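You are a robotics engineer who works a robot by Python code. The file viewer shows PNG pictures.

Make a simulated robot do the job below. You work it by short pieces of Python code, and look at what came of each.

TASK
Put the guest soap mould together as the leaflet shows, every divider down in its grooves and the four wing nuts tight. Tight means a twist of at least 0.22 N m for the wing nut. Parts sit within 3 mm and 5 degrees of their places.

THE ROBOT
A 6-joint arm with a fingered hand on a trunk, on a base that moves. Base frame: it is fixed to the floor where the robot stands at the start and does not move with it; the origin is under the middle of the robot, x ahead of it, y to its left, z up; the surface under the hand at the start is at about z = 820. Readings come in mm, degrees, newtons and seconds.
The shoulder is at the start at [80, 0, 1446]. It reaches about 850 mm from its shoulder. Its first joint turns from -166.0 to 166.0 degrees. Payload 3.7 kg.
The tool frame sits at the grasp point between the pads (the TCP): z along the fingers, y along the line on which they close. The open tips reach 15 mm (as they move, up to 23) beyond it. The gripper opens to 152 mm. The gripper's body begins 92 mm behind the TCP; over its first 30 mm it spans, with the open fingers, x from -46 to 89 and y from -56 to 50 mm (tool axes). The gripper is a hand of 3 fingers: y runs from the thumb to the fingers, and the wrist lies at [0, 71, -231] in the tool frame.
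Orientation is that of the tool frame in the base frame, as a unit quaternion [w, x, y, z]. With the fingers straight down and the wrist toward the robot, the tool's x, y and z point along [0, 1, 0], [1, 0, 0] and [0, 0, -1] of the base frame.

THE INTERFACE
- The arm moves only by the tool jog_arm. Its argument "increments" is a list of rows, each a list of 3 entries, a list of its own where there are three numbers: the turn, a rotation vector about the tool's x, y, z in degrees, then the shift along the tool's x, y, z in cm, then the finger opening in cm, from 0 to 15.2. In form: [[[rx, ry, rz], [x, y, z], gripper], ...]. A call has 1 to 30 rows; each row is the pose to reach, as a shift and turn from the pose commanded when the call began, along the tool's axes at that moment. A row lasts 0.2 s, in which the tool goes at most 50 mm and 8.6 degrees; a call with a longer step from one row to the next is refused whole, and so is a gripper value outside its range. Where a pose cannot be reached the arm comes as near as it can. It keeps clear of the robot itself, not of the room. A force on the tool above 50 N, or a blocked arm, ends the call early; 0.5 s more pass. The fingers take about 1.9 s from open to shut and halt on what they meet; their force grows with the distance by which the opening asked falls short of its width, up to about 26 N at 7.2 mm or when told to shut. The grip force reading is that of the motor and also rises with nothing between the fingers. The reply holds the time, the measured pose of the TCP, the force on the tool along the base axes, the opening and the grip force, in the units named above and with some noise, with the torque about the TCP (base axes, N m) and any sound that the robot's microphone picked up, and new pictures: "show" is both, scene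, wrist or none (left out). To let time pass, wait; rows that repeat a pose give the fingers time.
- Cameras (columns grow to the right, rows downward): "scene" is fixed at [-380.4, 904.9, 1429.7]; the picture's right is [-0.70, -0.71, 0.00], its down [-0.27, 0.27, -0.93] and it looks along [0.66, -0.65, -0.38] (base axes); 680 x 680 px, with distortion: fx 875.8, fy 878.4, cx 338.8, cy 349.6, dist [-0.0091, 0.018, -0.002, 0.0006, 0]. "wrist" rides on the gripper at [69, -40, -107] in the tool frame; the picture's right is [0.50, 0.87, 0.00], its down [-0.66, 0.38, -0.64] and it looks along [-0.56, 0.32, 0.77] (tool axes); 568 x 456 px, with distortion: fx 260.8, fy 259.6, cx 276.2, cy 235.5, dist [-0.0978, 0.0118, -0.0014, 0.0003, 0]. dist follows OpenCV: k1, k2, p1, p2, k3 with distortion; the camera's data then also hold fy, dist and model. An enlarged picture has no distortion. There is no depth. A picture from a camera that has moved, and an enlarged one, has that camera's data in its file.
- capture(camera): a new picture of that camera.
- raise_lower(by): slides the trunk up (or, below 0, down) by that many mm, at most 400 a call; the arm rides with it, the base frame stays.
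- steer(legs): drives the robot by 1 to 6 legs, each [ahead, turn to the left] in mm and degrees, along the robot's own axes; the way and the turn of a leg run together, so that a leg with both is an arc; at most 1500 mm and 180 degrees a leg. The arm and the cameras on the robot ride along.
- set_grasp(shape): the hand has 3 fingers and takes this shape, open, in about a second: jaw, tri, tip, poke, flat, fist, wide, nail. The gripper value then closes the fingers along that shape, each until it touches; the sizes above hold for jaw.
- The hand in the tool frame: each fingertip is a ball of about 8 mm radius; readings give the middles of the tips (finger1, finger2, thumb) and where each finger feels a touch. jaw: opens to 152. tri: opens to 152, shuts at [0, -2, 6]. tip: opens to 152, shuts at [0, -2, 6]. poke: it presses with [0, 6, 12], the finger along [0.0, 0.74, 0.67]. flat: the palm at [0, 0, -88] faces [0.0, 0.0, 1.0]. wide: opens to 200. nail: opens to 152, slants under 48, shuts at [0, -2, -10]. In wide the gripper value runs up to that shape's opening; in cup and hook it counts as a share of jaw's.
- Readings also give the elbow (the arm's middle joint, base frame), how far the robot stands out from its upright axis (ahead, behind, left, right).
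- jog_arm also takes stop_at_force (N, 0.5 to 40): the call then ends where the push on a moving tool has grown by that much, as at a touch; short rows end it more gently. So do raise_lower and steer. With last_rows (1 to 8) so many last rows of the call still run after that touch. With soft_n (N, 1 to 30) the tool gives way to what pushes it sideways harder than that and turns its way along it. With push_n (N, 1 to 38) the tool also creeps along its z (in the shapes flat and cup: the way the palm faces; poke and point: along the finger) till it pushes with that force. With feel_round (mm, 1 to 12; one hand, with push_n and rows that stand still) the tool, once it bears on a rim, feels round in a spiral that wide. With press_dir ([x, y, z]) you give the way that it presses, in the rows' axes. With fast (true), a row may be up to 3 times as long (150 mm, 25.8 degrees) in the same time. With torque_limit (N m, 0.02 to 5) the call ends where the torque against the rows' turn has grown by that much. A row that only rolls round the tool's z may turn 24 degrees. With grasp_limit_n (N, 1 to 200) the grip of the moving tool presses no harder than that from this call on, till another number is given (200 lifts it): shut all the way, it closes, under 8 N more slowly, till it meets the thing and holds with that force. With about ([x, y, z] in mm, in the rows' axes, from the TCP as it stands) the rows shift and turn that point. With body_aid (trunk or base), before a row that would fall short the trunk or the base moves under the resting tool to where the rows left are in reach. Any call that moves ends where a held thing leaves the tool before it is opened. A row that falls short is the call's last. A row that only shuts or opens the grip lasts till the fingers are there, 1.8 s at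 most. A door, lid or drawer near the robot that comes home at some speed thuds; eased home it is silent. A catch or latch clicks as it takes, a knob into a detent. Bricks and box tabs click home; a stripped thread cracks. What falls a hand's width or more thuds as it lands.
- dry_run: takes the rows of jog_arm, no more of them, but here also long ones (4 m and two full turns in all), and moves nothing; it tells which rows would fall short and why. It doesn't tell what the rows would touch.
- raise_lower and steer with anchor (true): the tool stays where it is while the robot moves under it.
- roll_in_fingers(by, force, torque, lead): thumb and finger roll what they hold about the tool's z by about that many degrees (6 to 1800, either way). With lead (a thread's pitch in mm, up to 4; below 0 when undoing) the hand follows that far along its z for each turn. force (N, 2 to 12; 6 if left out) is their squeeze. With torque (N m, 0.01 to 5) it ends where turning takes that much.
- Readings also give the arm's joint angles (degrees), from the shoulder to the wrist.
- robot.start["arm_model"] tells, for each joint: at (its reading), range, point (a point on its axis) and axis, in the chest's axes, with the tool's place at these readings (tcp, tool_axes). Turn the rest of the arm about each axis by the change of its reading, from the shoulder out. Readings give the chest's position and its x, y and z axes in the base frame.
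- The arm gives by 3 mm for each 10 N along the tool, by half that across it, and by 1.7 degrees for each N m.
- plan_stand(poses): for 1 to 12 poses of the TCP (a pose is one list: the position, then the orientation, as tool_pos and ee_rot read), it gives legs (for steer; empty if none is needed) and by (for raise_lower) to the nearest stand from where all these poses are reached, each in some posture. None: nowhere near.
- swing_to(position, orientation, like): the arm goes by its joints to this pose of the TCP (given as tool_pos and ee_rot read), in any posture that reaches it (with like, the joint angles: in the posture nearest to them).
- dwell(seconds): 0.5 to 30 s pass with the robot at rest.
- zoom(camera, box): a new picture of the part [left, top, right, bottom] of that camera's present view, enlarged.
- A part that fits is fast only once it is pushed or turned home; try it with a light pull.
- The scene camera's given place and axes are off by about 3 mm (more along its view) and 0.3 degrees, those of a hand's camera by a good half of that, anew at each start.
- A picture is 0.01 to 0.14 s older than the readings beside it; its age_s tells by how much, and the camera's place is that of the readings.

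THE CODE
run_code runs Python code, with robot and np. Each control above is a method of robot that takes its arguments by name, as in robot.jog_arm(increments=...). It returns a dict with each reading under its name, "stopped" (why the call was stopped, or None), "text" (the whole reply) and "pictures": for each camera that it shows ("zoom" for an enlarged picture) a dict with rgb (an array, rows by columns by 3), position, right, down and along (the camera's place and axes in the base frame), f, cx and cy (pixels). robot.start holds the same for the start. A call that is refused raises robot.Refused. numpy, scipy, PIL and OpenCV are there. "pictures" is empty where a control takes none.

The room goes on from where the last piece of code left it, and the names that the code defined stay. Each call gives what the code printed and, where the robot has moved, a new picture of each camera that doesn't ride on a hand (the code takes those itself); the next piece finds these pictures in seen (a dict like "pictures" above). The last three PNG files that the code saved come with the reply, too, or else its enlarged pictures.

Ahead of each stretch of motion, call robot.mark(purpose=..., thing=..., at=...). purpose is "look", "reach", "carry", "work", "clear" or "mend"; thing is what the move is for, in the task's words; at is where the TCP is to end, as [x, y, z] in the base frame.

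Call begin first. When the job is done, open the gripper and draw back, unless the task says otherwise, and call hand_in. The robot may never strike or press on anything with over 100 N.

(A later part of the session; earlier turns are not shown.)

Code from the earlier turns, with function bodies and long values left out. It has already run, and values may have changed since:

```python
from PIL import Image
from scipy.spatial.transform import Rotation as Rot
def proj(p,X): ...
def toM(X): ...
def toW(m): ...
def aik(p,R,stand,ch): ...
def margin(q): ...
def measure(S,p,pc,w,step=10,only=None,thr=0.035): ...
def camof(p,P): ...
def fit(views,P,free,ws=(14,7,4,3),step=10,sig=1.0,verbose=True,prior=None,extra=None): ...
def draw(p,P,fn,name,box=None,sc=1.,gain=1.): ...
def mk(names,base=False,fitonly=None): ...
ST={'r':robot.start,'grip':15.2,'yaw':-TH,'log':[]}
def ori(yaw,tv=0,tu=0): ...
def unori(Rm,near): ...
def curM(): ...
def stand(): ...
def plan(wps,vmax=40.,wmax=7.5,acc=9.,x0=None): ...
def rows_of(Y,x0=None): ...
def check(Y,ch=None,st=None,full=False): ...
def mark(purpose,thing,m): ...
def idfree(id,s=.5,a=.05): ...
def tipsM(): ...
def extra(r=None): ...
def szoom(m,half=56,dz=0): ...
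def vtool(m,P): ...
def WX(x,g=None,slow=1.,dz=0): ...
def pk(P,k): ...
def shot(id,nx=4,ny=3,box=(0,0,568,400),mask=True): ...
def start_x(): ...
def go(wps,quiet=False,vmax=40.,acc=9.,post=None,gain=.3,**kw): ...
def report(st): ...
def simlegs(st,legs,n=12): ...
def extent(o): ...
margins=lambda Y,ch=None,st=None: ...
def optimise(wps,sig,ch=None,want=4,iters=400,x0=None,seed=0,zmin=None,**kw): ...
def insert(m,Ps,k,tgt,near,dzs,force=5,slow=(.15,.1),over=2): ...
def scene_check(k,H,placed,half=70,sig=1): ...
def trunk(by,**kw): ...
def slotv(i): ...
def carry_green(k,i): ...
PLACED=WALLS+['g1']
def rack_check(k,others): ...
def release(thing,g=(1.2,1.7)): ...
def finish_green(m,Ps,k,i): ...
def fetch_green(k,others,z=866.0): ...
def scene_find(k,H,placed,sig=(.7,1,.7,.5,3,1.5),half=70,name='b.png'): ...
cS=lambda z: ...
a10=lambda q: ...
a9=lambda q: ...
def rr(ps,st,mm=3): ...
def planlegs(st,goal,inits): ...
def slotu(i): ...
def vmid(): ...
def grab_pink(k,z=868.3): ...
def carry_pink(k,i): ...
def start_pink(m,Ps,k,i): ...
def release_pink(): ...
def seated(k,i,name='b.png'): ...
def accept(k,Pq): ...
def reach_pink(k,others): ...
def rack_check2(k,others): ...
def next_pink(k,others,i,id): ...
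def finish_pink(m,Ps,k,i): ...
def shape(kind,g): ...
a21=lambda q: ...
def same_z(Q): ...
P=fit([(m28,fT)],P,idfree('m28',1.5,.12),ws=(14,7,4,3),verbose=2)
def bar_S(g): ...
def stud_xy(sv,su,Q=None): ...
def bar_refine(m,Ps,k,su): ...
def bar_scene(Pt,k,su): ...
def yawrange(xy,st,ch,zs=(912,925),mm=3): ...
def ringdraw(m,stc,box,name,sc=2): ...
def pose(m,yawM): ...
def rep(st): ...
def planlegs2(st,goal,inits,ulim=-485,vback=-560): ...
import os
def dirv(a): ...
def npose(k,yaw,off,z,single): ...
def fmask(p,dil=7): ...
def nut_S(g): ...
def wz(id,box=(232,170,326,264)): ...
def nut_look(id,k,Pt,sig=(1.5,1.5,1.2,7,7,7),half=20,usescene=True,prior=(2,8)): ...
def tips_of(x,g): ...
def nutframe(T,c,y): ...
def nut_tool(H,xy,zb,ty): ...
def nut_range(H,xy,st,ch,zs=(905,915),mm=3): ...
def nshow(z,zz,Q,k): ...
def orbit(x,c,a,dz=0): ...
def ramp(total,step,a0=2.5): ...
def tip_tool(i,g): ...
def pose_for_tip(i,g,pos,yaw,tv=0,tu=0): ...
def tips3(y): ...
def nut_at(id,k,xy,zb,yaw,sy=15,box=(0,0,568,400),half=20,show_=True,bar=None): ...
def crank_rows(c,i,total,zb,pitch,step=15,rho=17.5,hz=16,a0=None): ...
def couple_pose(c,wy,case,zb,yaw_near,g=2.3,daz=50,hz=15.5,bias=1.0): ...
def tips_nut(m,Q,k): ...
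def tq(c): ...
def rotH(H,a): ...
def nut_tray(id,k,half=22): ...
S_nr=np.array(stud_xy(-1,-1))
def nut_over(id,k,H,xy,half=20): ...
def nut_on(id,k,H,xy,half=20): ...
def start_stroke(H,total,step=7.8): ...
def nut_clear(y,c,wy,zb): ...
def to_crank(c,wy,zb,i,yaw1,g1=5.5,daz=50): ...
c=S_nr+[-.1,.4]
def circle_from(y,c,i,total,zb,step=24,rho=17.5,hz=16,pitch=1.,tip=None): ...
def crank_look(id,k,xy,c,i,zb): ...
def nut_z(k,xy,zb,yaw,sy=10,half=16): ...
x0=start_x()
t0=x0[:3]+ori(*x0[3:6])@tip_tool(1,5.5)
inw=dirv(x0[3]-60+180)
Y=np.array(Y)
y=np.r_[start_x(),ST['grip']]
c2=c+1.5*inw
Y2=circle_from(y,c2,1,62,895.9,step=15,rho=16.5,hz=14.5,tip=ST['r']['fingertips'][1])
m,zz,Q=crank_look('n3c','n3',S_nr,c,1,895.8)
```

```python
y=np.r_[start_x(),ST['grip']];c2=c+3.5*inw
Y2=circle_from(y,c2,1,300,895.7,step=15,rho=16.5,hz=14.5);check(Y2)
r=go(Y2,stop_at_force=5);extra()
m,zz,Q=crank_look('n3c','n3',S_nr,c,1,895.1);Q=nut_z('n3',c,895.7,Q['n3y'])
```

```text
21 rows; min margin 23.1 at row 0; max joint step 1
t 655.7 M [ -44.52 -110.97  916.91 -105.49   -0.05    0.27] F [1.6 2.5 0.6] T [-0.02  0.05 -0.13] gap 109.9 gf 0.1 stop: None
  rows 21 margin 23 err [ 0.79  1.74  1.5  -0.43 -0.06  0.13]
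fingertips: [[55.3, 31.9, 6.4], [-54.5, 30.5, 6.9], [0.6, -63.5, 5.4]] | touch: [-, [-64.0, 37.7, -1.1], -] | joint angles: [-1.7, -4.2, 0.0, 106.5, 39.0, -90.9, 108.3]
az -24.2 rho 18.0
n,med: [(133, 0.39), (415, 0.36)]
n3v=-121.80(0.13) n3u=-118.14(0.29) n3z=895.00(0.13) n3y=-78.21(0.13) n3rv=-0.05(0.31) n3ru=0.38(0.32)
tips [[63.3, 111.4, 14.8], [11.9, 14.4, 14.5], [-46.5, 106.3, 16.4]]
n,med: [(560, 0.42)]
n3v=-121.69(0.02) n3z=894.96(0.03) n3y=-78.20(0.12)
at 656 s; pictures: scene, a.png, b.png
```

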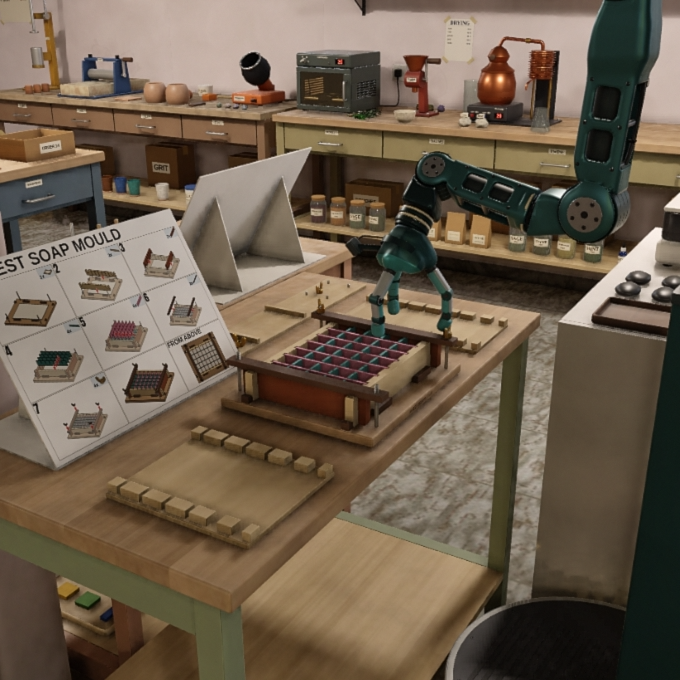

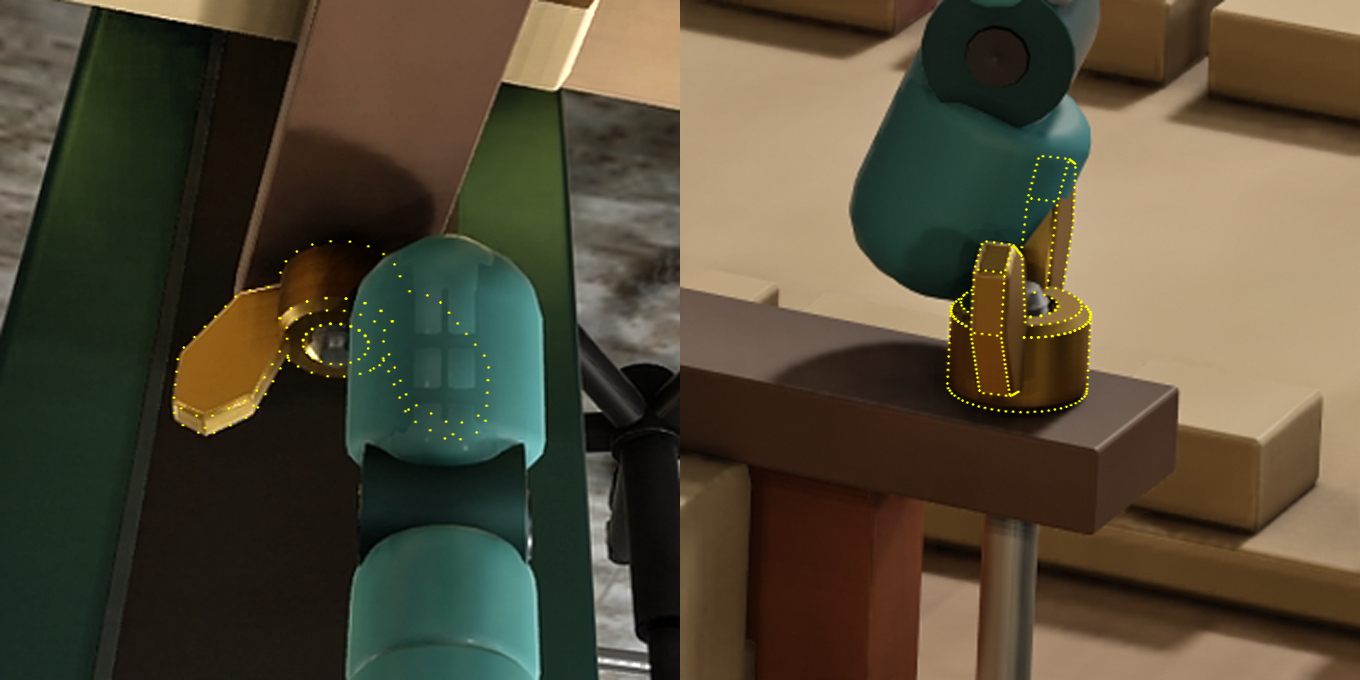

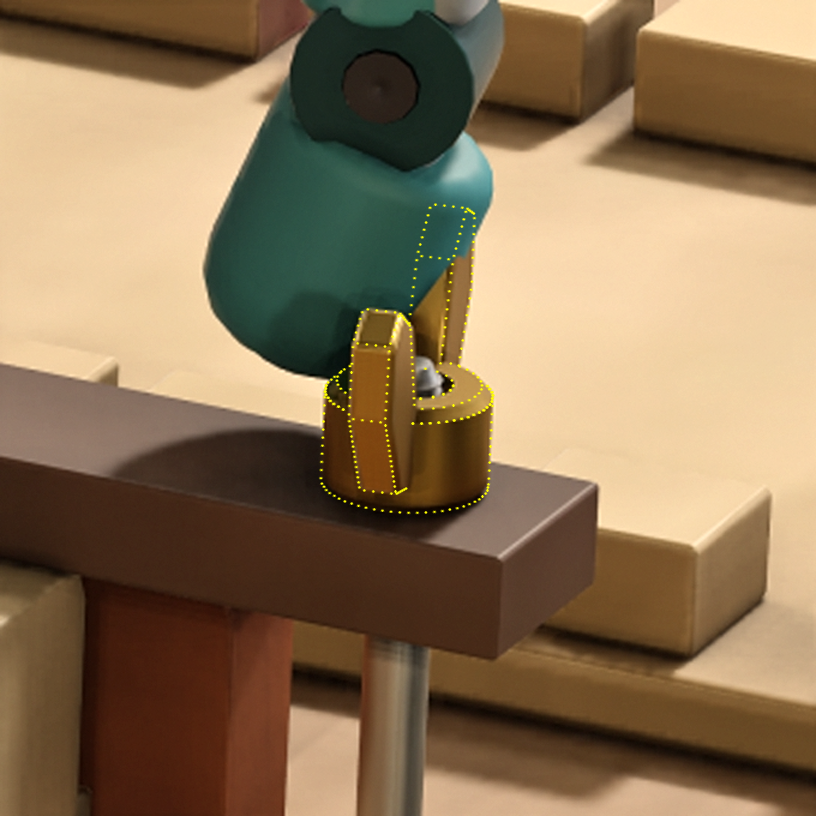

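```python
y=np.r_[start_x(),ST['grip']]
Y2=circle_from(y,c2,1,330,894.9,step=13,rho=16.5,hz=14.5);check(Y2)
r=go(Y2,stop_at_force=4.5);extra()
m,zz,Q=crank_look('n3c','n3',S_nr,c,1,894.6);Q=nut_z('n3',c,895.7,Q['n3y'])
```

```text
27 rows; min margin 23.1 at row 3; max joint step 1
t 658.3 M [ -70.51 -112.41  913.64 -104.79    0.06    0.06] F [-0.4 -1.8  0.6] T [0.05 0.02 0.06] gap 112.1 gf 0.0 stop: stopped in row 10: the force on the tool changed by as much as was asked; the commanded pose now lies on the row's line, as far along as the tool got
  rows 27 margin 23 err [-0.75 -0.63 -1.54  0.27  0.05 -0.09]
fingertips: [[55.3, 31.9, 6.4], [-58.3, 33.2, 6.1], [0.6, -63.5, 5.4]] | touch: [-, [-62.1, 27.1, 3.0], -] | joint angles: [-1.5, -8.4, 0.0, 110.0, 38.9, -90.9, 107.1] | stopped in row 10: the force on the tool changed by as much as was asked; the commanded pose now lies on the row's line, as far along as the tool got
az -140.7 rho 17.7
n,med: [(276, 0.34), (485, 0.43)]
n3v=-121.74(0.13) n3u=-118.34(0.28) n3z=894.75(0.12) n3y=-168.18(0.36) n3rv=0.02(0.32) n3ru=-0.02(0.19)
tips [[-86.7, 58.3, 12.5], [15.5, 8.7, 12.8], [-80.4, -51.5, 13.6]]
n,med: [(668, 0.43)]
n3v=-121.70(0.03) n3z=894.72(0.02) n3y=-168.08(0.51)
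at 658 s; pictures: scene, a.png, b.png
```

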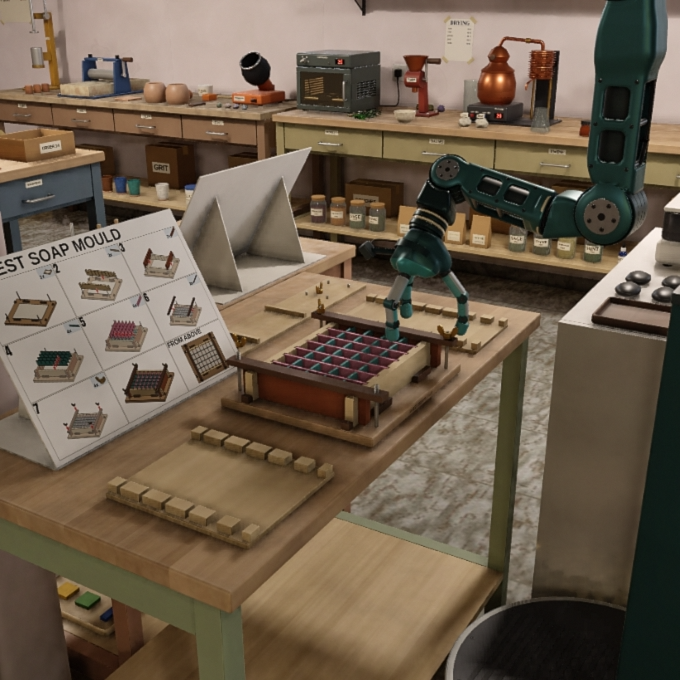

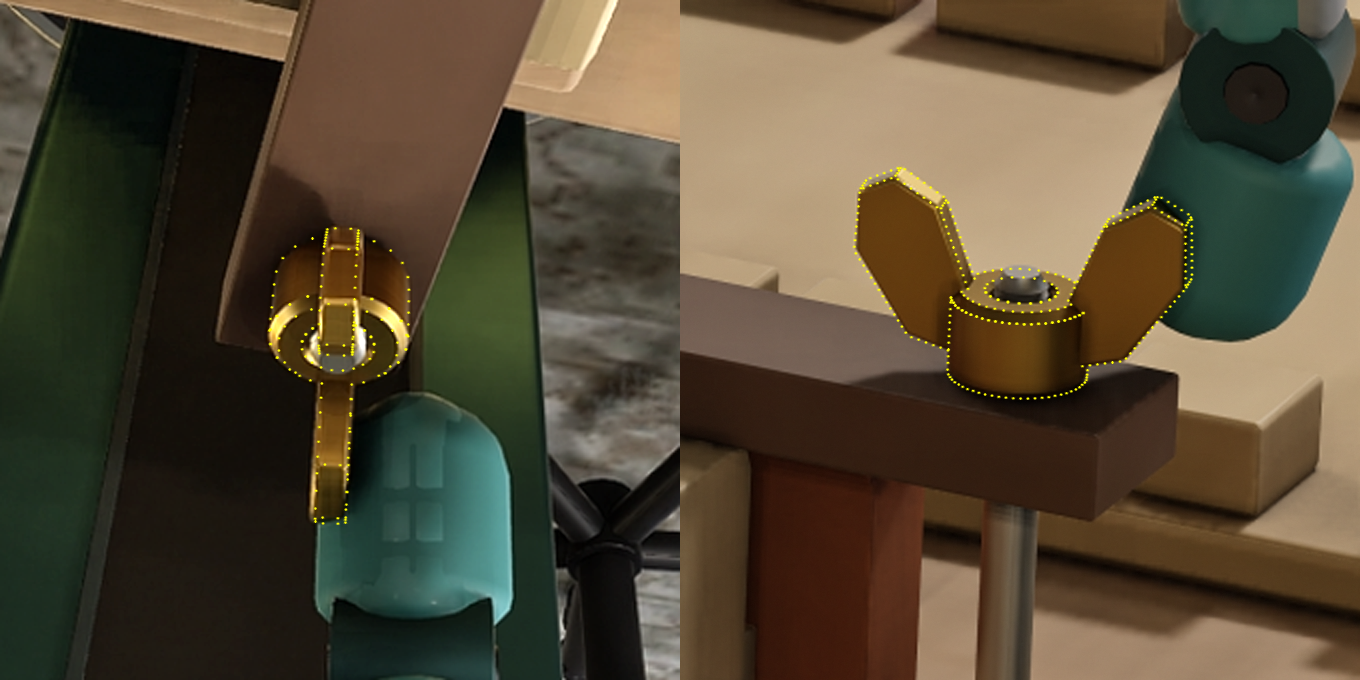

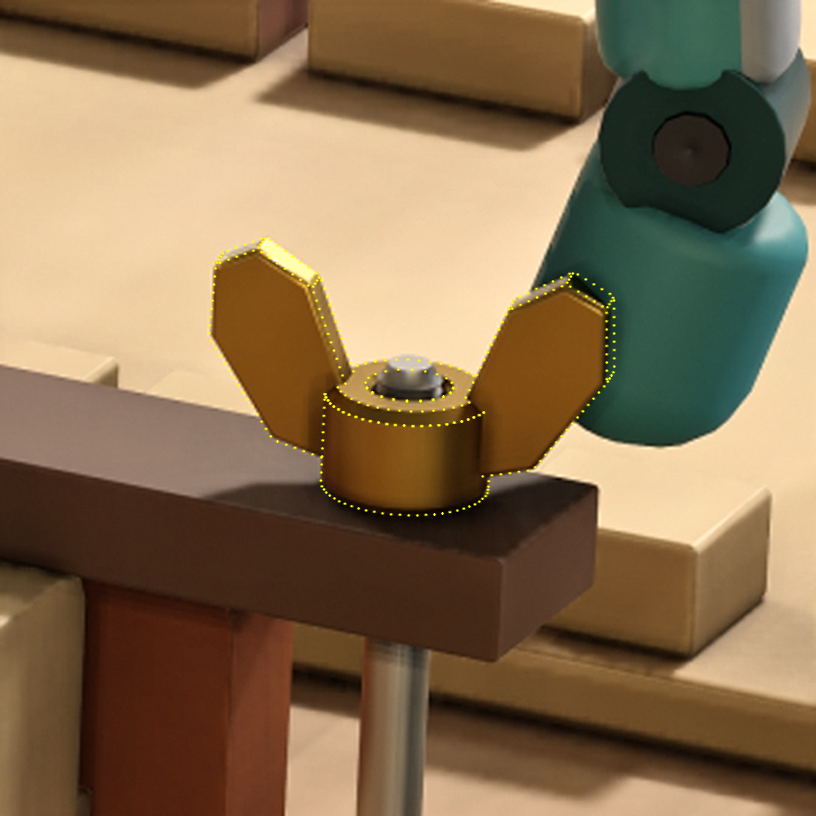

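```python
c=pk(Q,'n3')[:2];wy=Q['n3y']+180
xc=couple_pose(c,wy,-1,894.75,-95,bias=.6);print(xc)
def to_couple(xc,i,c,wy,zb,n=9,g1=2.3):
    x0=start_x();g0=ST['grip'];t0=tips3(np.r_[x0,g0])[i];t1=tips3(np.r_[xc,g1])[i];Y=[]
    for j in range(1,n+1):
        s=j/n;e=s*s*(3-2*s);k=min(1,s*3);g=g0+(g1-g0)*e;o=x0[3:]*(1-e)+xc[3:]*e;t=t0*(1-k)+t1*k
        t[:2]+=(t1[:2]-c)/np.linalg.norm(t1[:2]-c)*3.5*np.sin(np.pi*s)**.6*(j<n)
        Y.append(np.r_[pose_for_tip(i,g,t,*o),g])
    for y in Y: print(y.round(1),np.array(nut_clear(y,c,wy,zb)))
    return np.array(Y)
Y=to_couple(xc,1,c,wy,894.7);check(Y)
Yt=np.array([np.r_[orbit(xc,c,a),2.3] for a in range(-5,-50,-5)])
print(robot.dry_run(increments=rows_of(np.vstack([Y,Yt]),start_x()))['text'])
```

```text
[-112.98 -123.57  916.25  -88.08    0.      0.  ]
[ -71.8 -115.2  915.6 -104.5    0.     0.1   10.7] [86.9  9.4 75.1]
[ -76.1 -117.5  915.9 -102.9    0.     0.1    9.9] [80.8 12.  66.3]
[ -82.2 -119.7  916.3 -100.7    0.     0.1    8.7] [71.5 14.3 54.8]
[ -89.5 -120.2  916.3  -98.     0.     0.1    7.4] [59.1 14.5 43.2]
[ -96.9 -121.2  916.3  -95.2    0.     0.1    5.9] [46.3 14.5 31.6]
[-103.7 -122.5  916.3  -92.5    0.     0.     4.6] [34.9 14.3 21.7]
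[-109.1 -123.9  916.3  -90.2    0.     0.     3.4] [26.2 13.8 15.1]
[-112.4 -124.6  916.3  -88.7    0.     0.     2.6] [21.  13.  11.2]
[-113.  -123.6  916.2  -88.1    0.     0.     2.3] [18.5 11.3 10.5]
9 rows; min margin 11.1 at row 8; max joint step 2
every row is in reach
fingertips at the last pose, as now bent (base frame): [[499.0, -245.0, 910.0], [399.0, -192.0, 910.0], [496.0, -135.0, 910.0]]
at 658 s; pictures: scene
```

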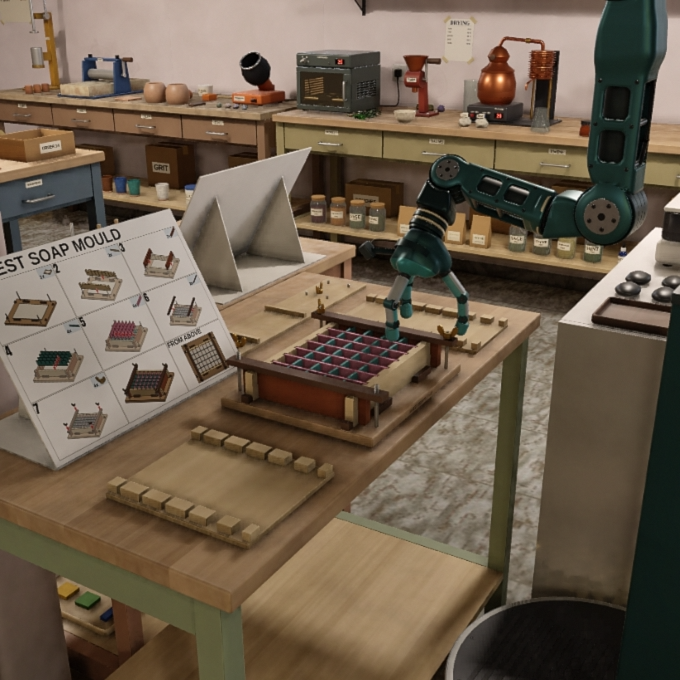

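```python
mark('reach','wing nut',xc);r=go(Y,grasp_limit_n=40);extra()
m,zz,Q=nut_at('n3c','n3',S_nr,894.7,wy,sy=4);tips_nut(m,Q,'n3')
```

```text
t 660.6 M [-113.88 -124.92  915.83  -88.1     0.13    0.11] F [-0.2 -0.6  0. ] T [-0.01  0.01  0.01] gap 25.2 gf 1.7 stop: None
  rows 9 margin 11 err [-0.91 -1.35 -0.42 -0.02  0.13  0.11]
fingertips: [[18.6, 10.2, 4.9], [-17.4, 10.4, 5.0], [0.5, -18.9, 6.5]] | joint angles: [2.6, -12.2, 0.0, 113.9, 41.1, -104.0, 91.4]
n,med: [(253, 0.49), (246, 0.42)]
n3v=-121.61(0.14) n3u=-118.69(0.29) n3z=894.67(0.13) n3y=11.13(0.33) n3rv=-0.28(0.37) n3ru=-0.04(0.28)
tips [[22.9, -21.3, 16.5], [-12.7, -15.7, 16.3], [9.7, 10.4, 14.9]]
at 661 s; pictures: scene, a.png
```

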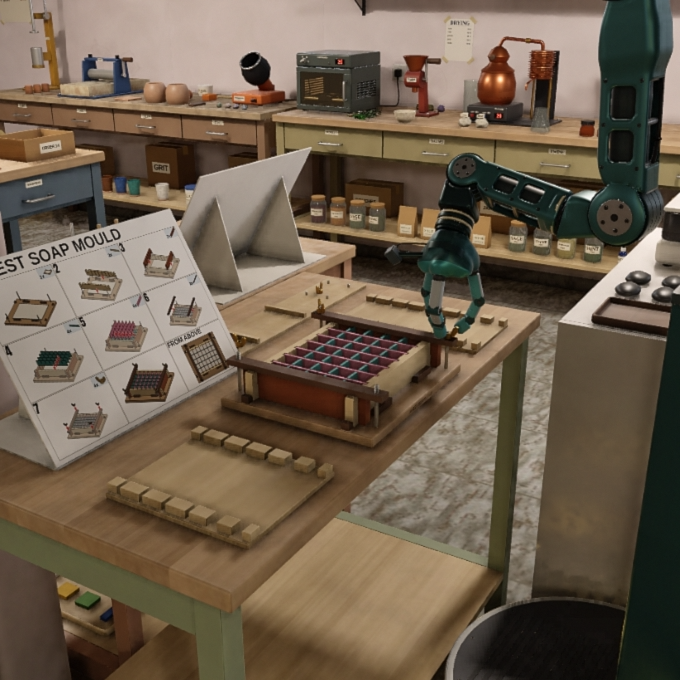

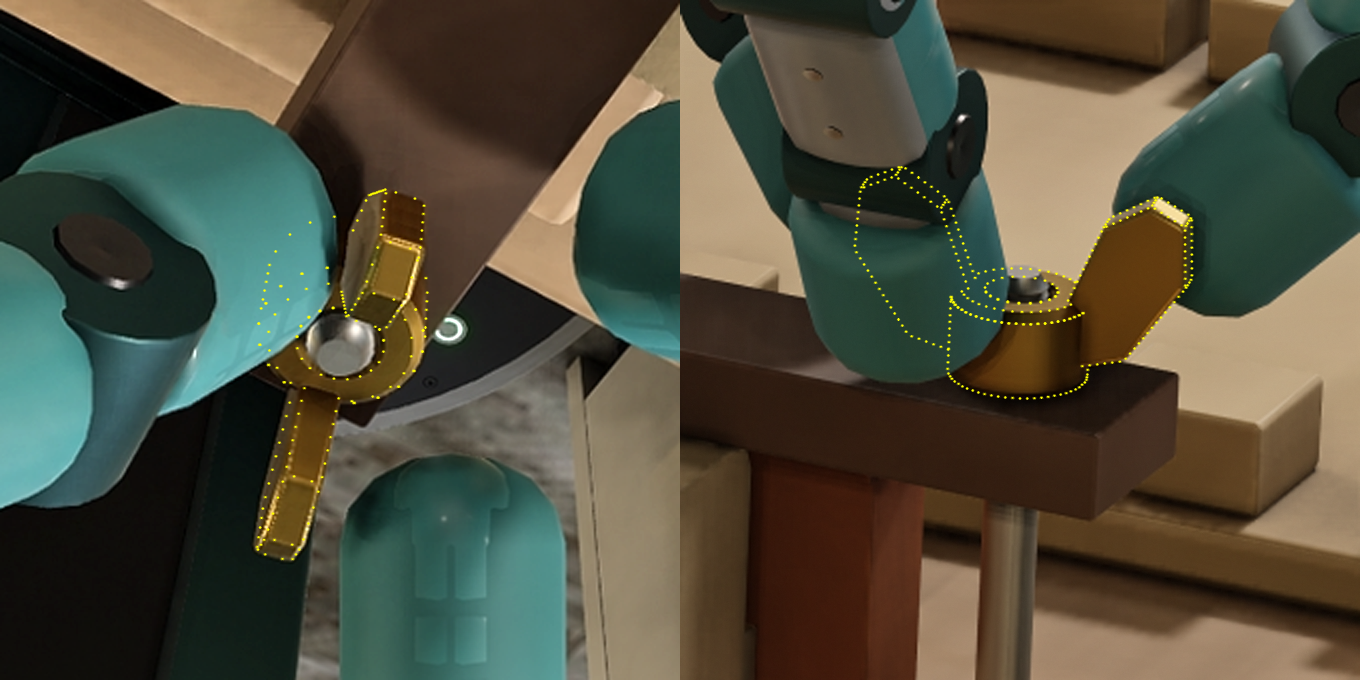

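```python
def twist(m,Q,k,i1,i2,total,lim,first=(4,9,14),step=2.,bias=.4):
    o=tips_nut(m,Q,k);mid=(o[i1,:2]+o[i2,:2])/2;wy=Q[k+'y'];mid[1]+=bias*np.sign(o[i2,1]);sh=-(mid[0]*dirv(wy)+mid[1]*dirv(wy+90))
    p,R=vtool(m,Q);x0=start_x();cc=pk(Q,k)[:2]-toM(p)[:2]+x0[:2];print('shift',sh)
    angs=-np.r_[first,np.arange((first[-1] if len(first) else 0)+step,total+.1,step)]
    Y=np.array([np.r_[orbit(x0+np.r_[sh*min(1,(j+1)/3),0,0,0,0],cc,a),ST['grip']] for j,a in enumerate(angs)]);check(Y)
    mark('work','wing nut',Y[-1]);r=go(Y,torque_limit=lim);extra();tq(pk(Q,k)[:2]);return r
r=twist(m,Q,'n3',1,2,44,.28)
m,zz,Q=nut_at('n3c','n3',S_nr,894.7,wy-10,sy=12);tips_nut(m,Q,'n3')
```

```text
tips [[22.9, -21.3, 16.5], [-12.7, -15.7, 16.3], [9.7, 10.4, 14.9]]
shift [1.05 2.53]
18 rows; min margin 13.7 at row 0; max joint step 4
t 664.5 M [-118.14 -126.55  916.05 -131.84   -0.17    0.29] F [ 0.7 -4.2  0.3] T [0.01 0.02 0.08] gap 24.1 gf 0.1 stop: None
  rows 18 margin 14 err [-0.48 -0.32 -0.07  0.24 -0.22  0.29]
fingertips: [[16.9, 10.2, 6.1], [-17.0, 10.1, 5.4], [1.1, -19.2, 5.6]] | touch: [-, [-20.9, 5.0, 4.7], [3.4, -14.1, 6.0]] | joint angles: [-1.0, -21.4, 0.0, 120.9, 31.4, -74.2, 127.5]
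F [ 0.7 -4.2  0.3] Tz about stud 0.071
n,med: [(267, 0.4), (386, 0.49)]
n3v=-121.69(0.14) n3u=-118.52(0.28) n3z=894.62(0.12) n3y=-11.72(0.29) n3rv=-0.05(0.32) n3ru=0.09(0.27)
tips [[14.4, -25.6, 15.2], [-14.9, -8.5, 16.1], [15.5, 7.8, 15.8]]
at 665 s; pictures: scene, a.png
```

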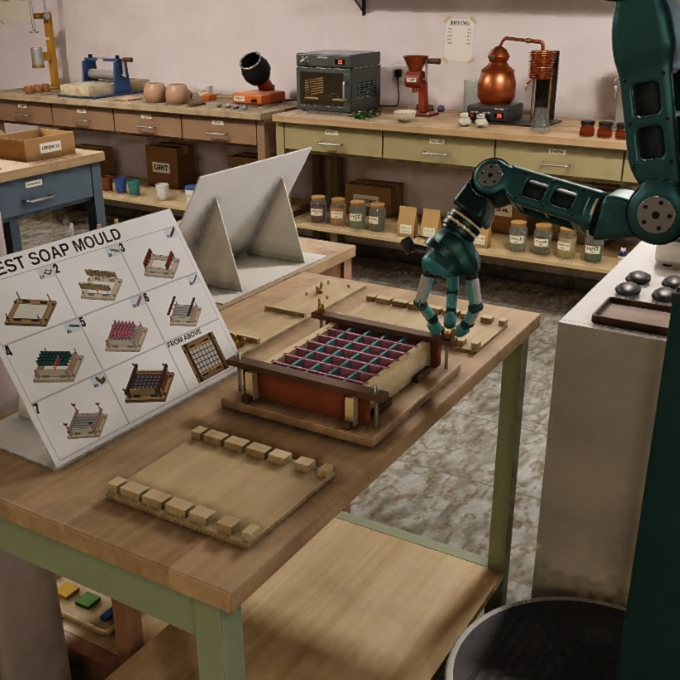

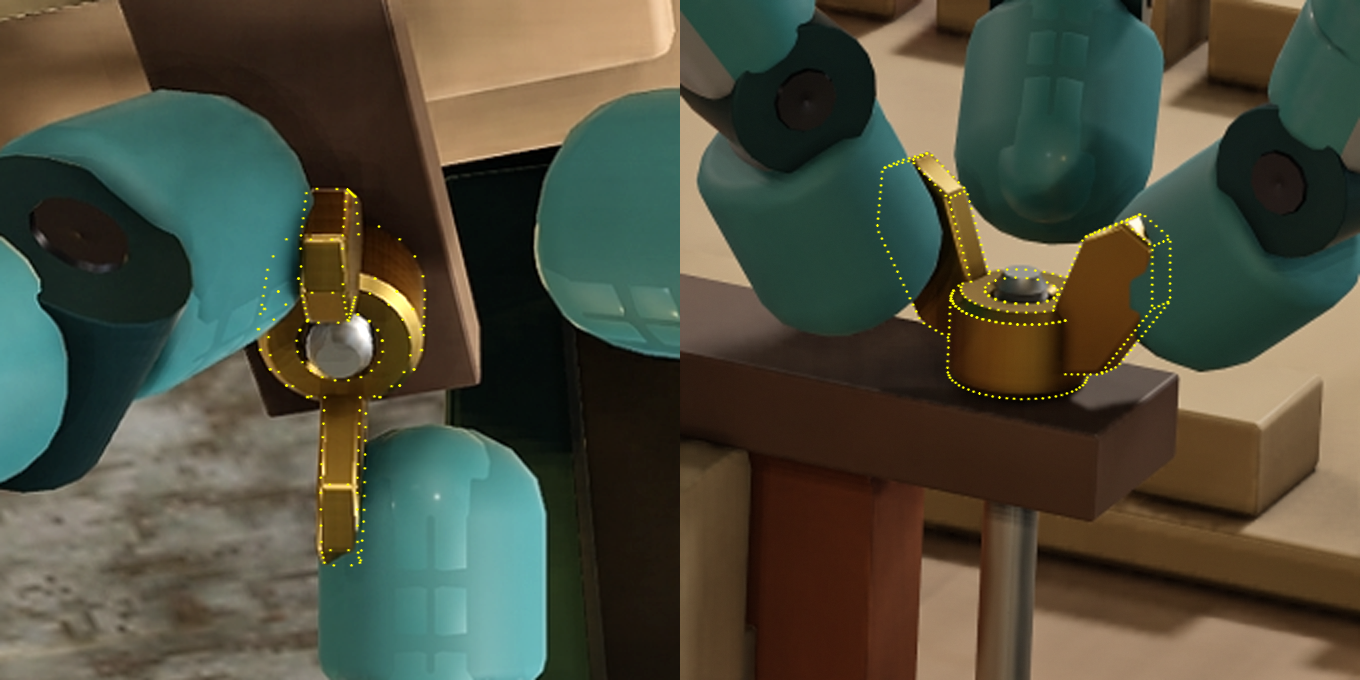

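```python
r=robot.capture(camera='wrist');print([k for k in r if k!='pictures']);print(r['text'][:400])
st,ch=stand()
def yr2(xy,st,ch,z=916.3):
    ok=[]
    for y in np.arange(-200,20,2.):
        q=aik([*xy,z],ori(y),st,ch);ok.append(y if (q is not None and margin(q)>2 and q[1]>-20) else None)
    runs=[];cur_=[]
    for o in ok:
        if o is None: cur_=[]
        else:
            if not cur_: runs.append(cur_)
            cur_.append(o)
    b=max(runs,key=len) if runs else [0];return (int(b[0]),int(b[-1]))
for back in (0,50,80,110,140):
    s2=(st[0]-back*np.cos(np.radians(st[2])),st[1]-back*np.sin(np.radians(st[2])),st[2])
    print(back,[(nm,yr2(stud_xy(*s),s2,1475),yr2(stud_xy(*s),s2,1400)) for nm,s in (('nr',(-1,-1)),('fr',(1,-1)),('nl',(-1,1)))])
```

```text
['stopped', 'text', 'taken']
taken
0 [('nr', (-118, -70), (-130, -92)), ('fr', (-166, -50), (-164, -66)), ('nl', (-118, -14), (-116, -38))]
50 [('nr', (-162, -70), (-160, -92)), ('fr', (-166, -94), (-166, -60)), ('nl', (-124, -14), (-122, -40))]
80 [('nr', (-162, -70), (-162, -90)), ('fr', (-168, -120), (-166, -86)), ('nl', (-126, -8), (-124, -40))]
110 [('nr', (-164, -68), (-162, -90)), ('fr', (-170, -156), (-166, -110)), ('nl', (-130, 18), (-128, -38))]
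140 [('nr', (-164, -64), (-162, -86)), ('fr', (0, 0), (-168, -140)), ('nl', (-132, -10), (-130, -34))]
at 665 s; pictures: none, as the robot has not moved
```

```python
def lean_about(x,piv,dtv,dtu=0):
    R0=ori(*x[3:6]);Rl=Rot.from_rotvec(np.radians([dtu,-dtv,0])).as_matrix();p=piv+Rl@(x[:3]-piv);return np.r_[p,unori(Rl@R0,x[3])]
x0=start_x();c=pk(Q,'n3')[:2];cc=c-curM()[:2]+x0[:2];piv=np.r_[cc,910.5]
angs=np.arange(2.5,31,2.5)
Y=np.array([np.r_[lean_about(orbit(x0+[0,-.5*min(1,a/5),0,0,0,0],cc,-a),piv,-9.5*min(1,a/22)**.8),2.3] for a in angs]);check(Y,full=True)
print(robot.dry_run(increments=rows_of(Y,start_x()))['text'])
for y,a in zip(Y,angs): print(np.c_[nutframe(tips3(y)[:,:2],cc,Q['n3y']-a),tips3(y)[:,2]-894.6].round(1).tolist())
```

```text
[-118. -127.  916. -135.   -2.   -0.    2.] [ -2. -21. 121.  29. -74. 132.] 26
[-118. -127.  916. -137.   -3.   -0.    2.] [ -3. -20. 121.  28. -74. 135.] 26
[-118. -127.  916. -140.   -4.   -0.    2.] [ -4. -20. 121.  26. -74. 139.] 26
[-119. -127.  916. -142.   -5.   -0.    2.] [ -4. -20. 120.  24. -74. 143.] 27
[-119. -127.  916. -145.   -6.   -0.    2.] [ -5. -19. 120.  22. -74. 146.] 26
[-119. -127.  916. -147.   -7.   -0.    2.] [ -6. -19. 120.  20. -74. 150.] 22
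[-120. -127.  916. -150.   -8.   -0.    2.] [ -6. -19. 120.  18. -74. 153.] 19
[-120. -127.  916. -152.   -9.   -0.    2.] [ -7. -18. 120.  16. -74. 157.] 15
[-120. -127.  916. -155.   -9.   -0.    2.] [ -8. -18. 120.  14. -74. 160.] 12
[-121. -127.  916. -157.   -9.   -0.    2.] [ -9. -18. 120.  12. -73. 163.] 9
[-121. -127.  916. -160.   -9.   -0.    2.] [-10. -18. 121.  10. -73. 167.] 5
[-121. -127.  916. -162.   -9.   -0.    2.] [-11. -19. 121.   8. -72. 170.] 2
12 rows; min margin 2.1 at row 11; max joint step 4
every row is in reach
fingertips at the last pose, as now bent (base frame): [[463.0, -210.0, 911.0], [445.0, -181.0, 913.0], [479.0, -180.0, 907.0]]
[[14.9, -24.6, 15.3], [-14.6, -7.3, 16.0], [15.2, 9.7, 15.0]]
[[15.0, -24.8, 15.2], [-14.6, -7.5, 16.3], [15.2, 9.4, 14.7]]
[[15.0, -24.9, 15.1], [-14.6, -7.5, 16.6], [15.2, 9.4, 14.3]]
[[15.0, -24.9, 15.1], [-14.6, -7.5, 16.9], [15.1, 9.4, 14.0]]
[[15.0, -24.9, 15.2], [-14.5, -7.5, 17.2], [15.1, 9.4, 13.7]]
[[15.0, -24.9, 15.3], [-14.5, -7.5, 17.5], [15.1, 9.4, 13.4]]
[[15.0, -24.9, 15.4], [-14.5, -7.5, 17.8], [15.0, 9.3, 13.1]]
[[15.0, -24.9, 15.6], [-14.5, -7.4, 18.0], [15.0, 9.3, 12.8]]
[[15.0, -24.9, 15.8], [-14.5, -7.4, 18.2], [15.0, 9.3, 12.6]]
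[[15.0, -24.9, 16.0], [-14.5, -7.4, 18.2], [15.0, 9.3, 12.6]]
[[15.0, -24.8, 16.2], [-14.5, -7.4, 18.2], [15.0, 9.3, 12.6]]
[[15.0, -24.8, 16.4], [-14.5, -7.4, 18.1], [15.0, 9.3, 12.6]]
at 665 s; pictures: scene
```

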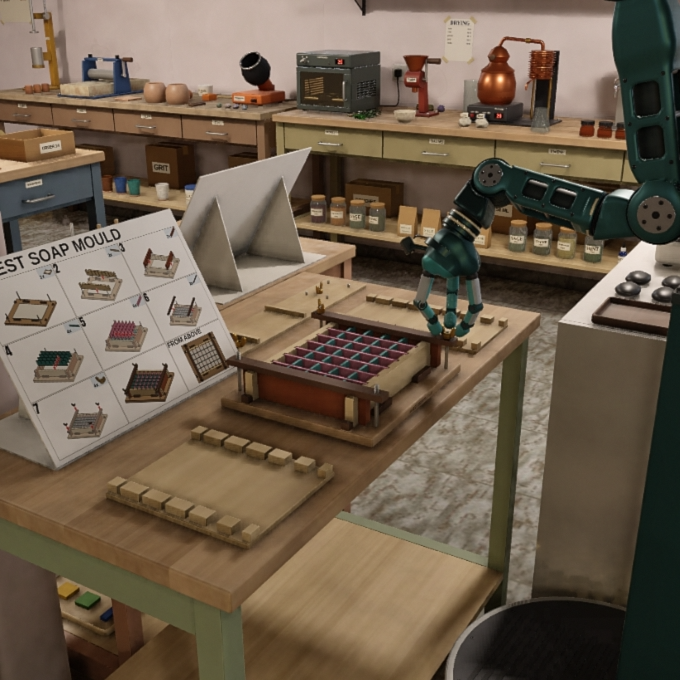

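```python
Y=np.array([np.r_[lean_about(orbit(x0+[0,-.5*min(1,a/5),0,0,0,0],cc,-a),piv,-7.2*min(1,a/24)**.8),2.3] for a in angs]);check(Y)
print(robot.dry_run(increments=rows_of(Y,start_x()))['text'])
wy=Q['n3y'];mark('work','wing nut',Y[-1]);r=go(Y,torque_limit=.22);extra();tq(c)
m,zz,Q=nut_at('n3c','n3',S_nr,894.6,wy-24,sy=10);tips_nut(m,Q,'n3')
```

```text
12 rows; min margin 2.2 at row 11; max joint step 4
every row is in reach
fingertips at the last pose, as now bent (base frame): [[463.0, -210.0, 911.0], [445.0, -181.0, 912.0], [479.0, -180.0, 908.0]]
t 667.5 M [-122.77 -127.1   916.36 -161.94   -7.01    0.18] F [-0.3  0.6  1.7] T [ 0.04 -0.06  0.12] gap 23.9 gf 0.0 stop: None
  rows 12 margin 3 err [-1.09  0.27  0.13  0.15  0.14  0.21]
fingertips: [[16.9, 10.2, 6.1], [-17.0, 10.1, 5.4], [1.1, -19.2, 5.6]] | touch: [-, [-21.7, 5.6, 3.0], [3.1, -14.5, 7.2]] | joint angles: [-10.8, -20.5, 0.0, 121.7, 8.4, -68.8, 169.2]
F [-0.3  0.6  1.7] Tz about stud 0.117
n,med: [(239, 0.62), (310, 0.93)]
n3v=-121.71(0.14) n3u=-118.13(0.29) n3z=894.66(0.13) n3y=-53.91(0.22) n3rv=1.15(0.35) n3ru=-0.35(0.40)
tips [[19.8, -22.7, 16.5], [-12.3, -12.1, 18.4], [13.8, 10.0, 14.2]]
at 667 s; pictures: scene, a.png
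```

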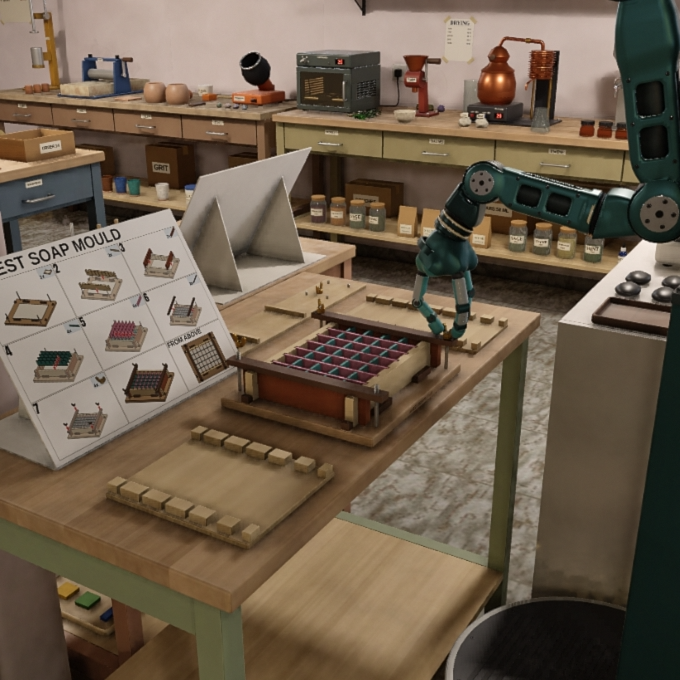

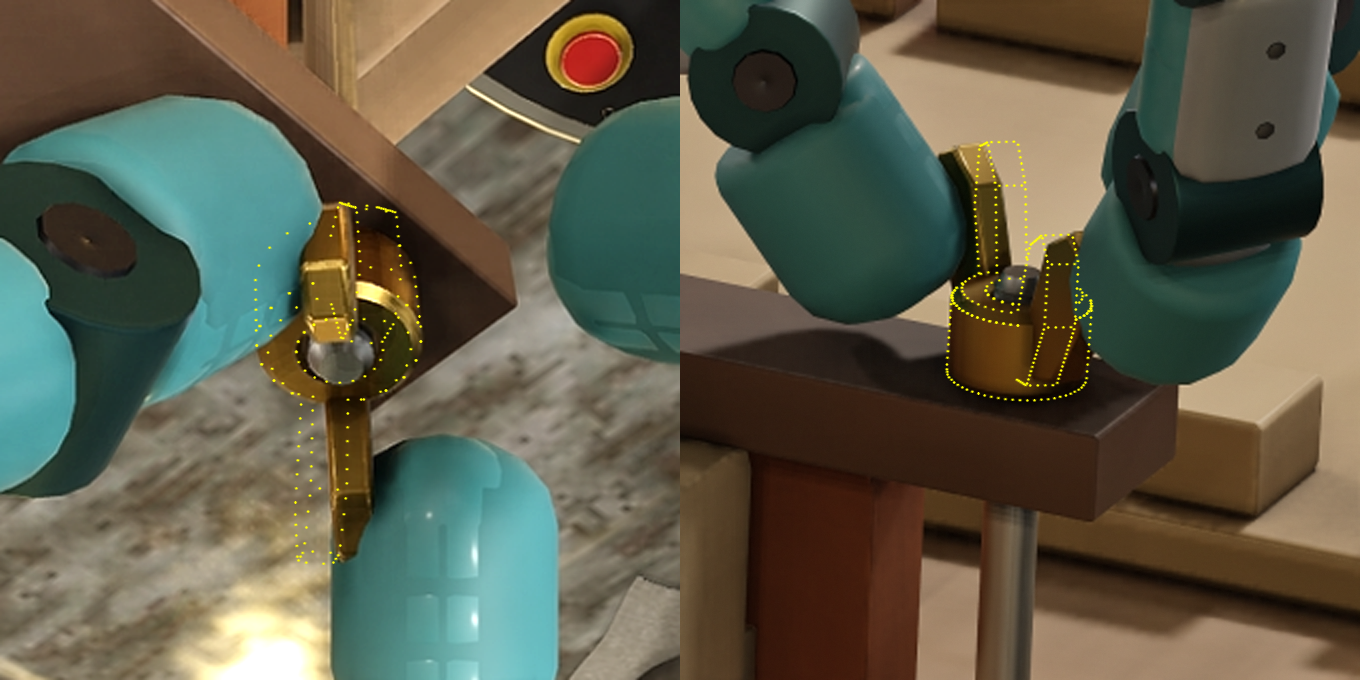

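```python
def nut_at(id,k,xy,zb,yaw,sy=6,box=(0,0,568,400),half=20,show_=True):
    m=fmask(shot(id,4,3,box),11);zz=fmask(szoom([*xy,zb+5],half),9)
    Pt=dict(P,**{k+'v':xy[0],k+'u':xy[1],k+'z':zb,k+'y':yaw,k+'rv':0.,k+'ru':0.});fw=mk([k])
    Pt=fit([(m,mk(PLACED+[k],True,PLACED))],Pt,idfree(id,.8,.1),ws=(8,4,3),verbose=False);res=[]
    for y in np.arange(-sy,sy+.1,4.):
        Q=fit([(m,fw),(zz,fw)],dict(Pt,**{k+'y':yaw+y}),{k+'v':.3,k+'u':.3,k+'z':.7,k+'y':8}|idfree(id,.5,.01),ws=(6,3),step=6,verbose=False);sc=0
        for p in (m,zz):
            S,fl=fw(Q);pc=camof(p,Q);rows,uv,b=measure(S,p,pc,2,6,fl);sc+=len(rows)
        res.append((sc,Q))
    Q=max(res,key=lambda a:a[0])[1]
    Q=fit([(m,fw),(zz,fw)],Q,{k+'v':.4,k+'u':.4,k+'z':1.5,k+'y':8}|idfree(id,.5,.03),ws=(4,3),step=4)
    if show_:
        cc=proj(camof(m,Q),toW([*xy,zb+10]))[0].astype(int);draw(m,Q,fw,'t.png',(cc[0]-170,cc[1]-170,cc[0]+170,cc[1]+170),2,1.3);a=np.array(Image.open('t.png'))
        draw(zz,Q,fw,'t.png');b=np.array(Image.open('t.png'));os.remove('t.png');n=min(len(a),len(b));Image.fromarray(np.hstack([a[:n],b[:n]])).save('a.png')
    return m,zz,Q
c=np.array([-121.7,-118.4]);m,zz,Q=nut_at('n3c','n3',c,894.55,-41,show_=False);tips_nut(m,Q,'n3');wy=Q['n3y']
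def hop_wps(c,xc,back=8):
    x0=start_x();a=orbit(x0,c,back,4);b=orbit(x0,c,back+6,19);b[4:]*=.7;top=max(b[2],xc[2]+19.5)
    mid=(b+xc)/2;mid[2]=top+2
    return [WX(a,slow=.6),WX(b),WX(mid),WX(orbit(xc,c,-4),dz=18),WX(xc,dz=8,slow=.5),WX(xc,slow=.2)]
xc=couple_pose(c,wy,1,894.55,-85,daz=47,bias=.3);print(xc)
Y=plan(hop_wps(c,xc),x0=start_x(),vmax=30,wmax=8);check(Y)
for y in Y: print(y.round(0),np.array(nut_clear(y,c,wy,894.55)))
print(robot.dry_run(increments=rows_of(Y,start_x()))['text'])
```

```text
n,med: [(267, 0.81), (365, 0.5)]
n3v=-121.69(0.13) n3u=-118.41(0.28) n3z=894.61(0.12) n3y=-39.67(0.21)
tips [[13.6, -26.8, 16.4], [-14.9, -8.6, 18.3], [15.8, 6.4, 14.1]]
[-122.75 -108.5   916.05  -82.67    0.      0.  ]
15 rows; min margin 4.4 at row 0; max joint step 9
[-122. -127.  916. -161.   -7.   -0.    2.] [22.   5.4  7.9]
[-121. -127.  918. -157.   -7.   -1.    2.] [22.   6.3  8.8]
[-120. -127.  925. -152.   -7.   -1.    2.] [20.7  8.4 10.1]
[-120. -127.  936. -146.   -4.   -1.    2.] [22.9 16.9 16.4]
[-120. -125.  937. -138.   -4.   -1.    2.] [21.  18.4 18.6]
[-121. -123.  937. -130.   -3.   -1.    2.] [18.6 19.2 20.9]
[-121. -120.  937. -122.   -3.   -1.    2.] [16.4 19.6 23.1]
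[-121. -118.  938. -115.   -2.   -1.    2.] [15.  19.7 23.3]
[-122. -115.  937. -107.   -2.   -0.    2.] [14.5 19.  24.2]
[-122. -112.  937.  -99.   -1.   -0.    2.] [14.5 17.8 24.9]
[-122. -109.  935.  -92.   -0.   -0.    2.] [15.2 16.2 24.6]
[-122. -108.  934.  -87.   -0.   -0.    2.] [15.4 15.2 23.4]
[-123. -108.  928.  -83.    0.    0.    2.] [12.1 11.7 20. ]
[-123. -108.  921.  -83.    0.    0.    2.] [11.1 10.7 19.1]
[-123. -108.  916.  -83.    0.    0.    2.] [11.1 10.7 19.1]
every row is in reach
fingertips at the last pose, as now bent (base frame): [[478.0, -175.0, 910.0], [446.0, -188.0, 910.0], [451.0, -153.0, 910.0]]
at 667 s; pictures: scene, 1468_zoom.png, 1469_zoom.png, 1470_zoom.png
```

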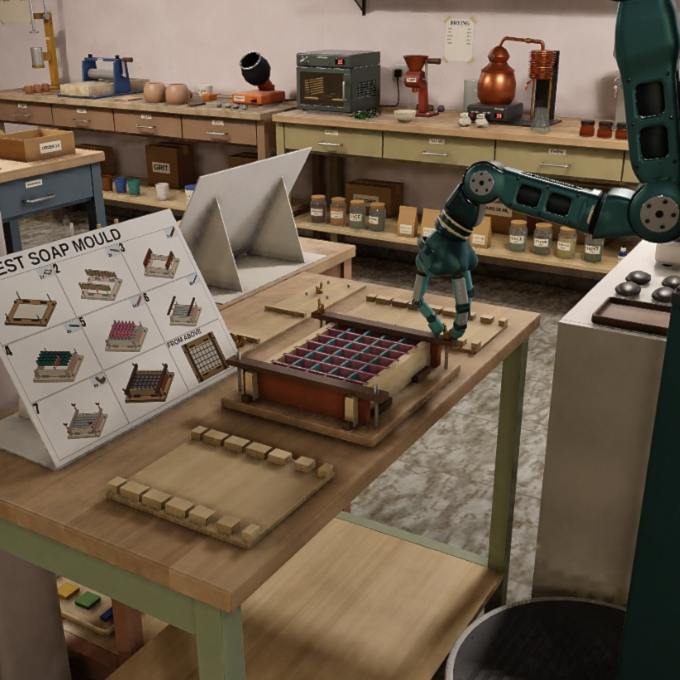

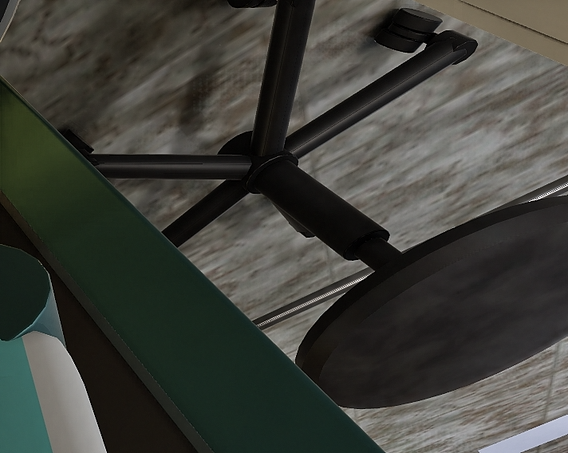

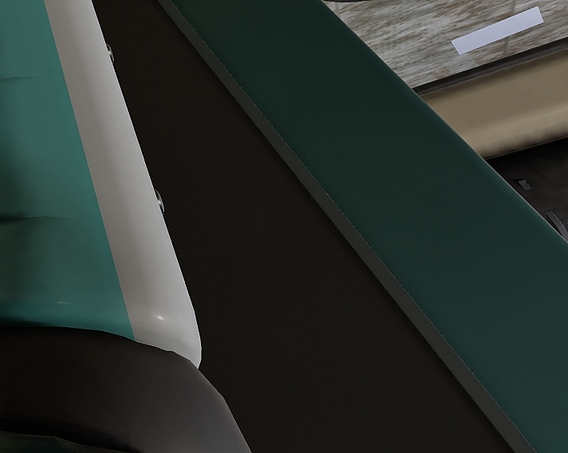

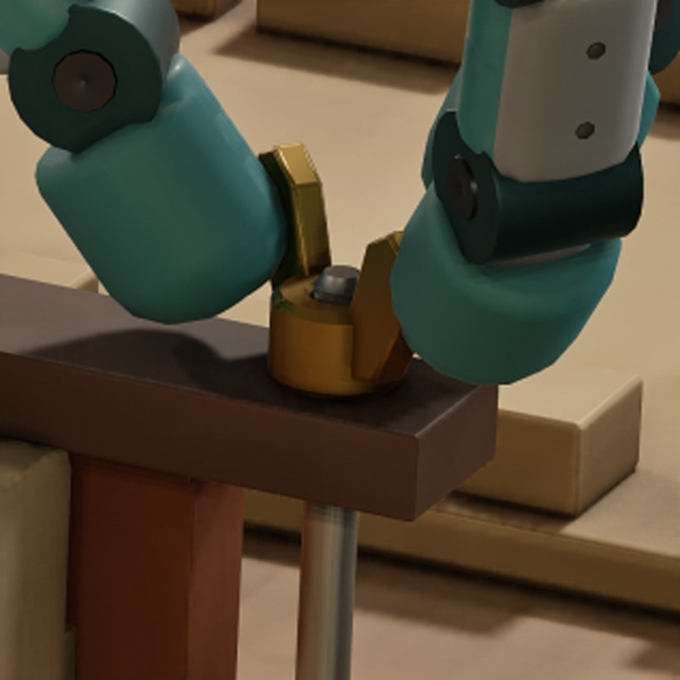

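```python
mark('reach','wing nut',xc);r=go(Y);extra()
m,zz,Q=nut_at('n3c','n3',c,894.55,wy,sy=4);tips_nut(m,Q,'n3')
```

```text
t 670.8 M [-122.78 -107.6   915.82  -82.72   -0.02   -0.01] F [ 0.5  0.1 -0.2] T [ 0.02 -0.01 -0.03] gap 22.9 gf 0.1 stop: None
  rows 15 margin 5 err [-0.03  0.9  -0.23 -0.05 -0.02 -0.01]
fingertips: [[16.9, 10.2, 6.1], [-17.0, 10.1, 5.4], [0.1, -19.0, 5.6]] | joint angles: [-2.2, -12.6, 0.0, 114.3, 41.0, -104.5, 91.0]
n,med: [(278, 0.52), (168, 0.86)]
n3v=-121.71(0.15) n3u=-118.40(0.29) n3z=894.77(0.14) n3y=-40.03(0.40)
tips [[11.1, 13.0, 15.3], [-12.0, -11.8, 16.0], [-21.7, 20.5, 15.8]]
at 671 s; pictures: scene, a.png
```

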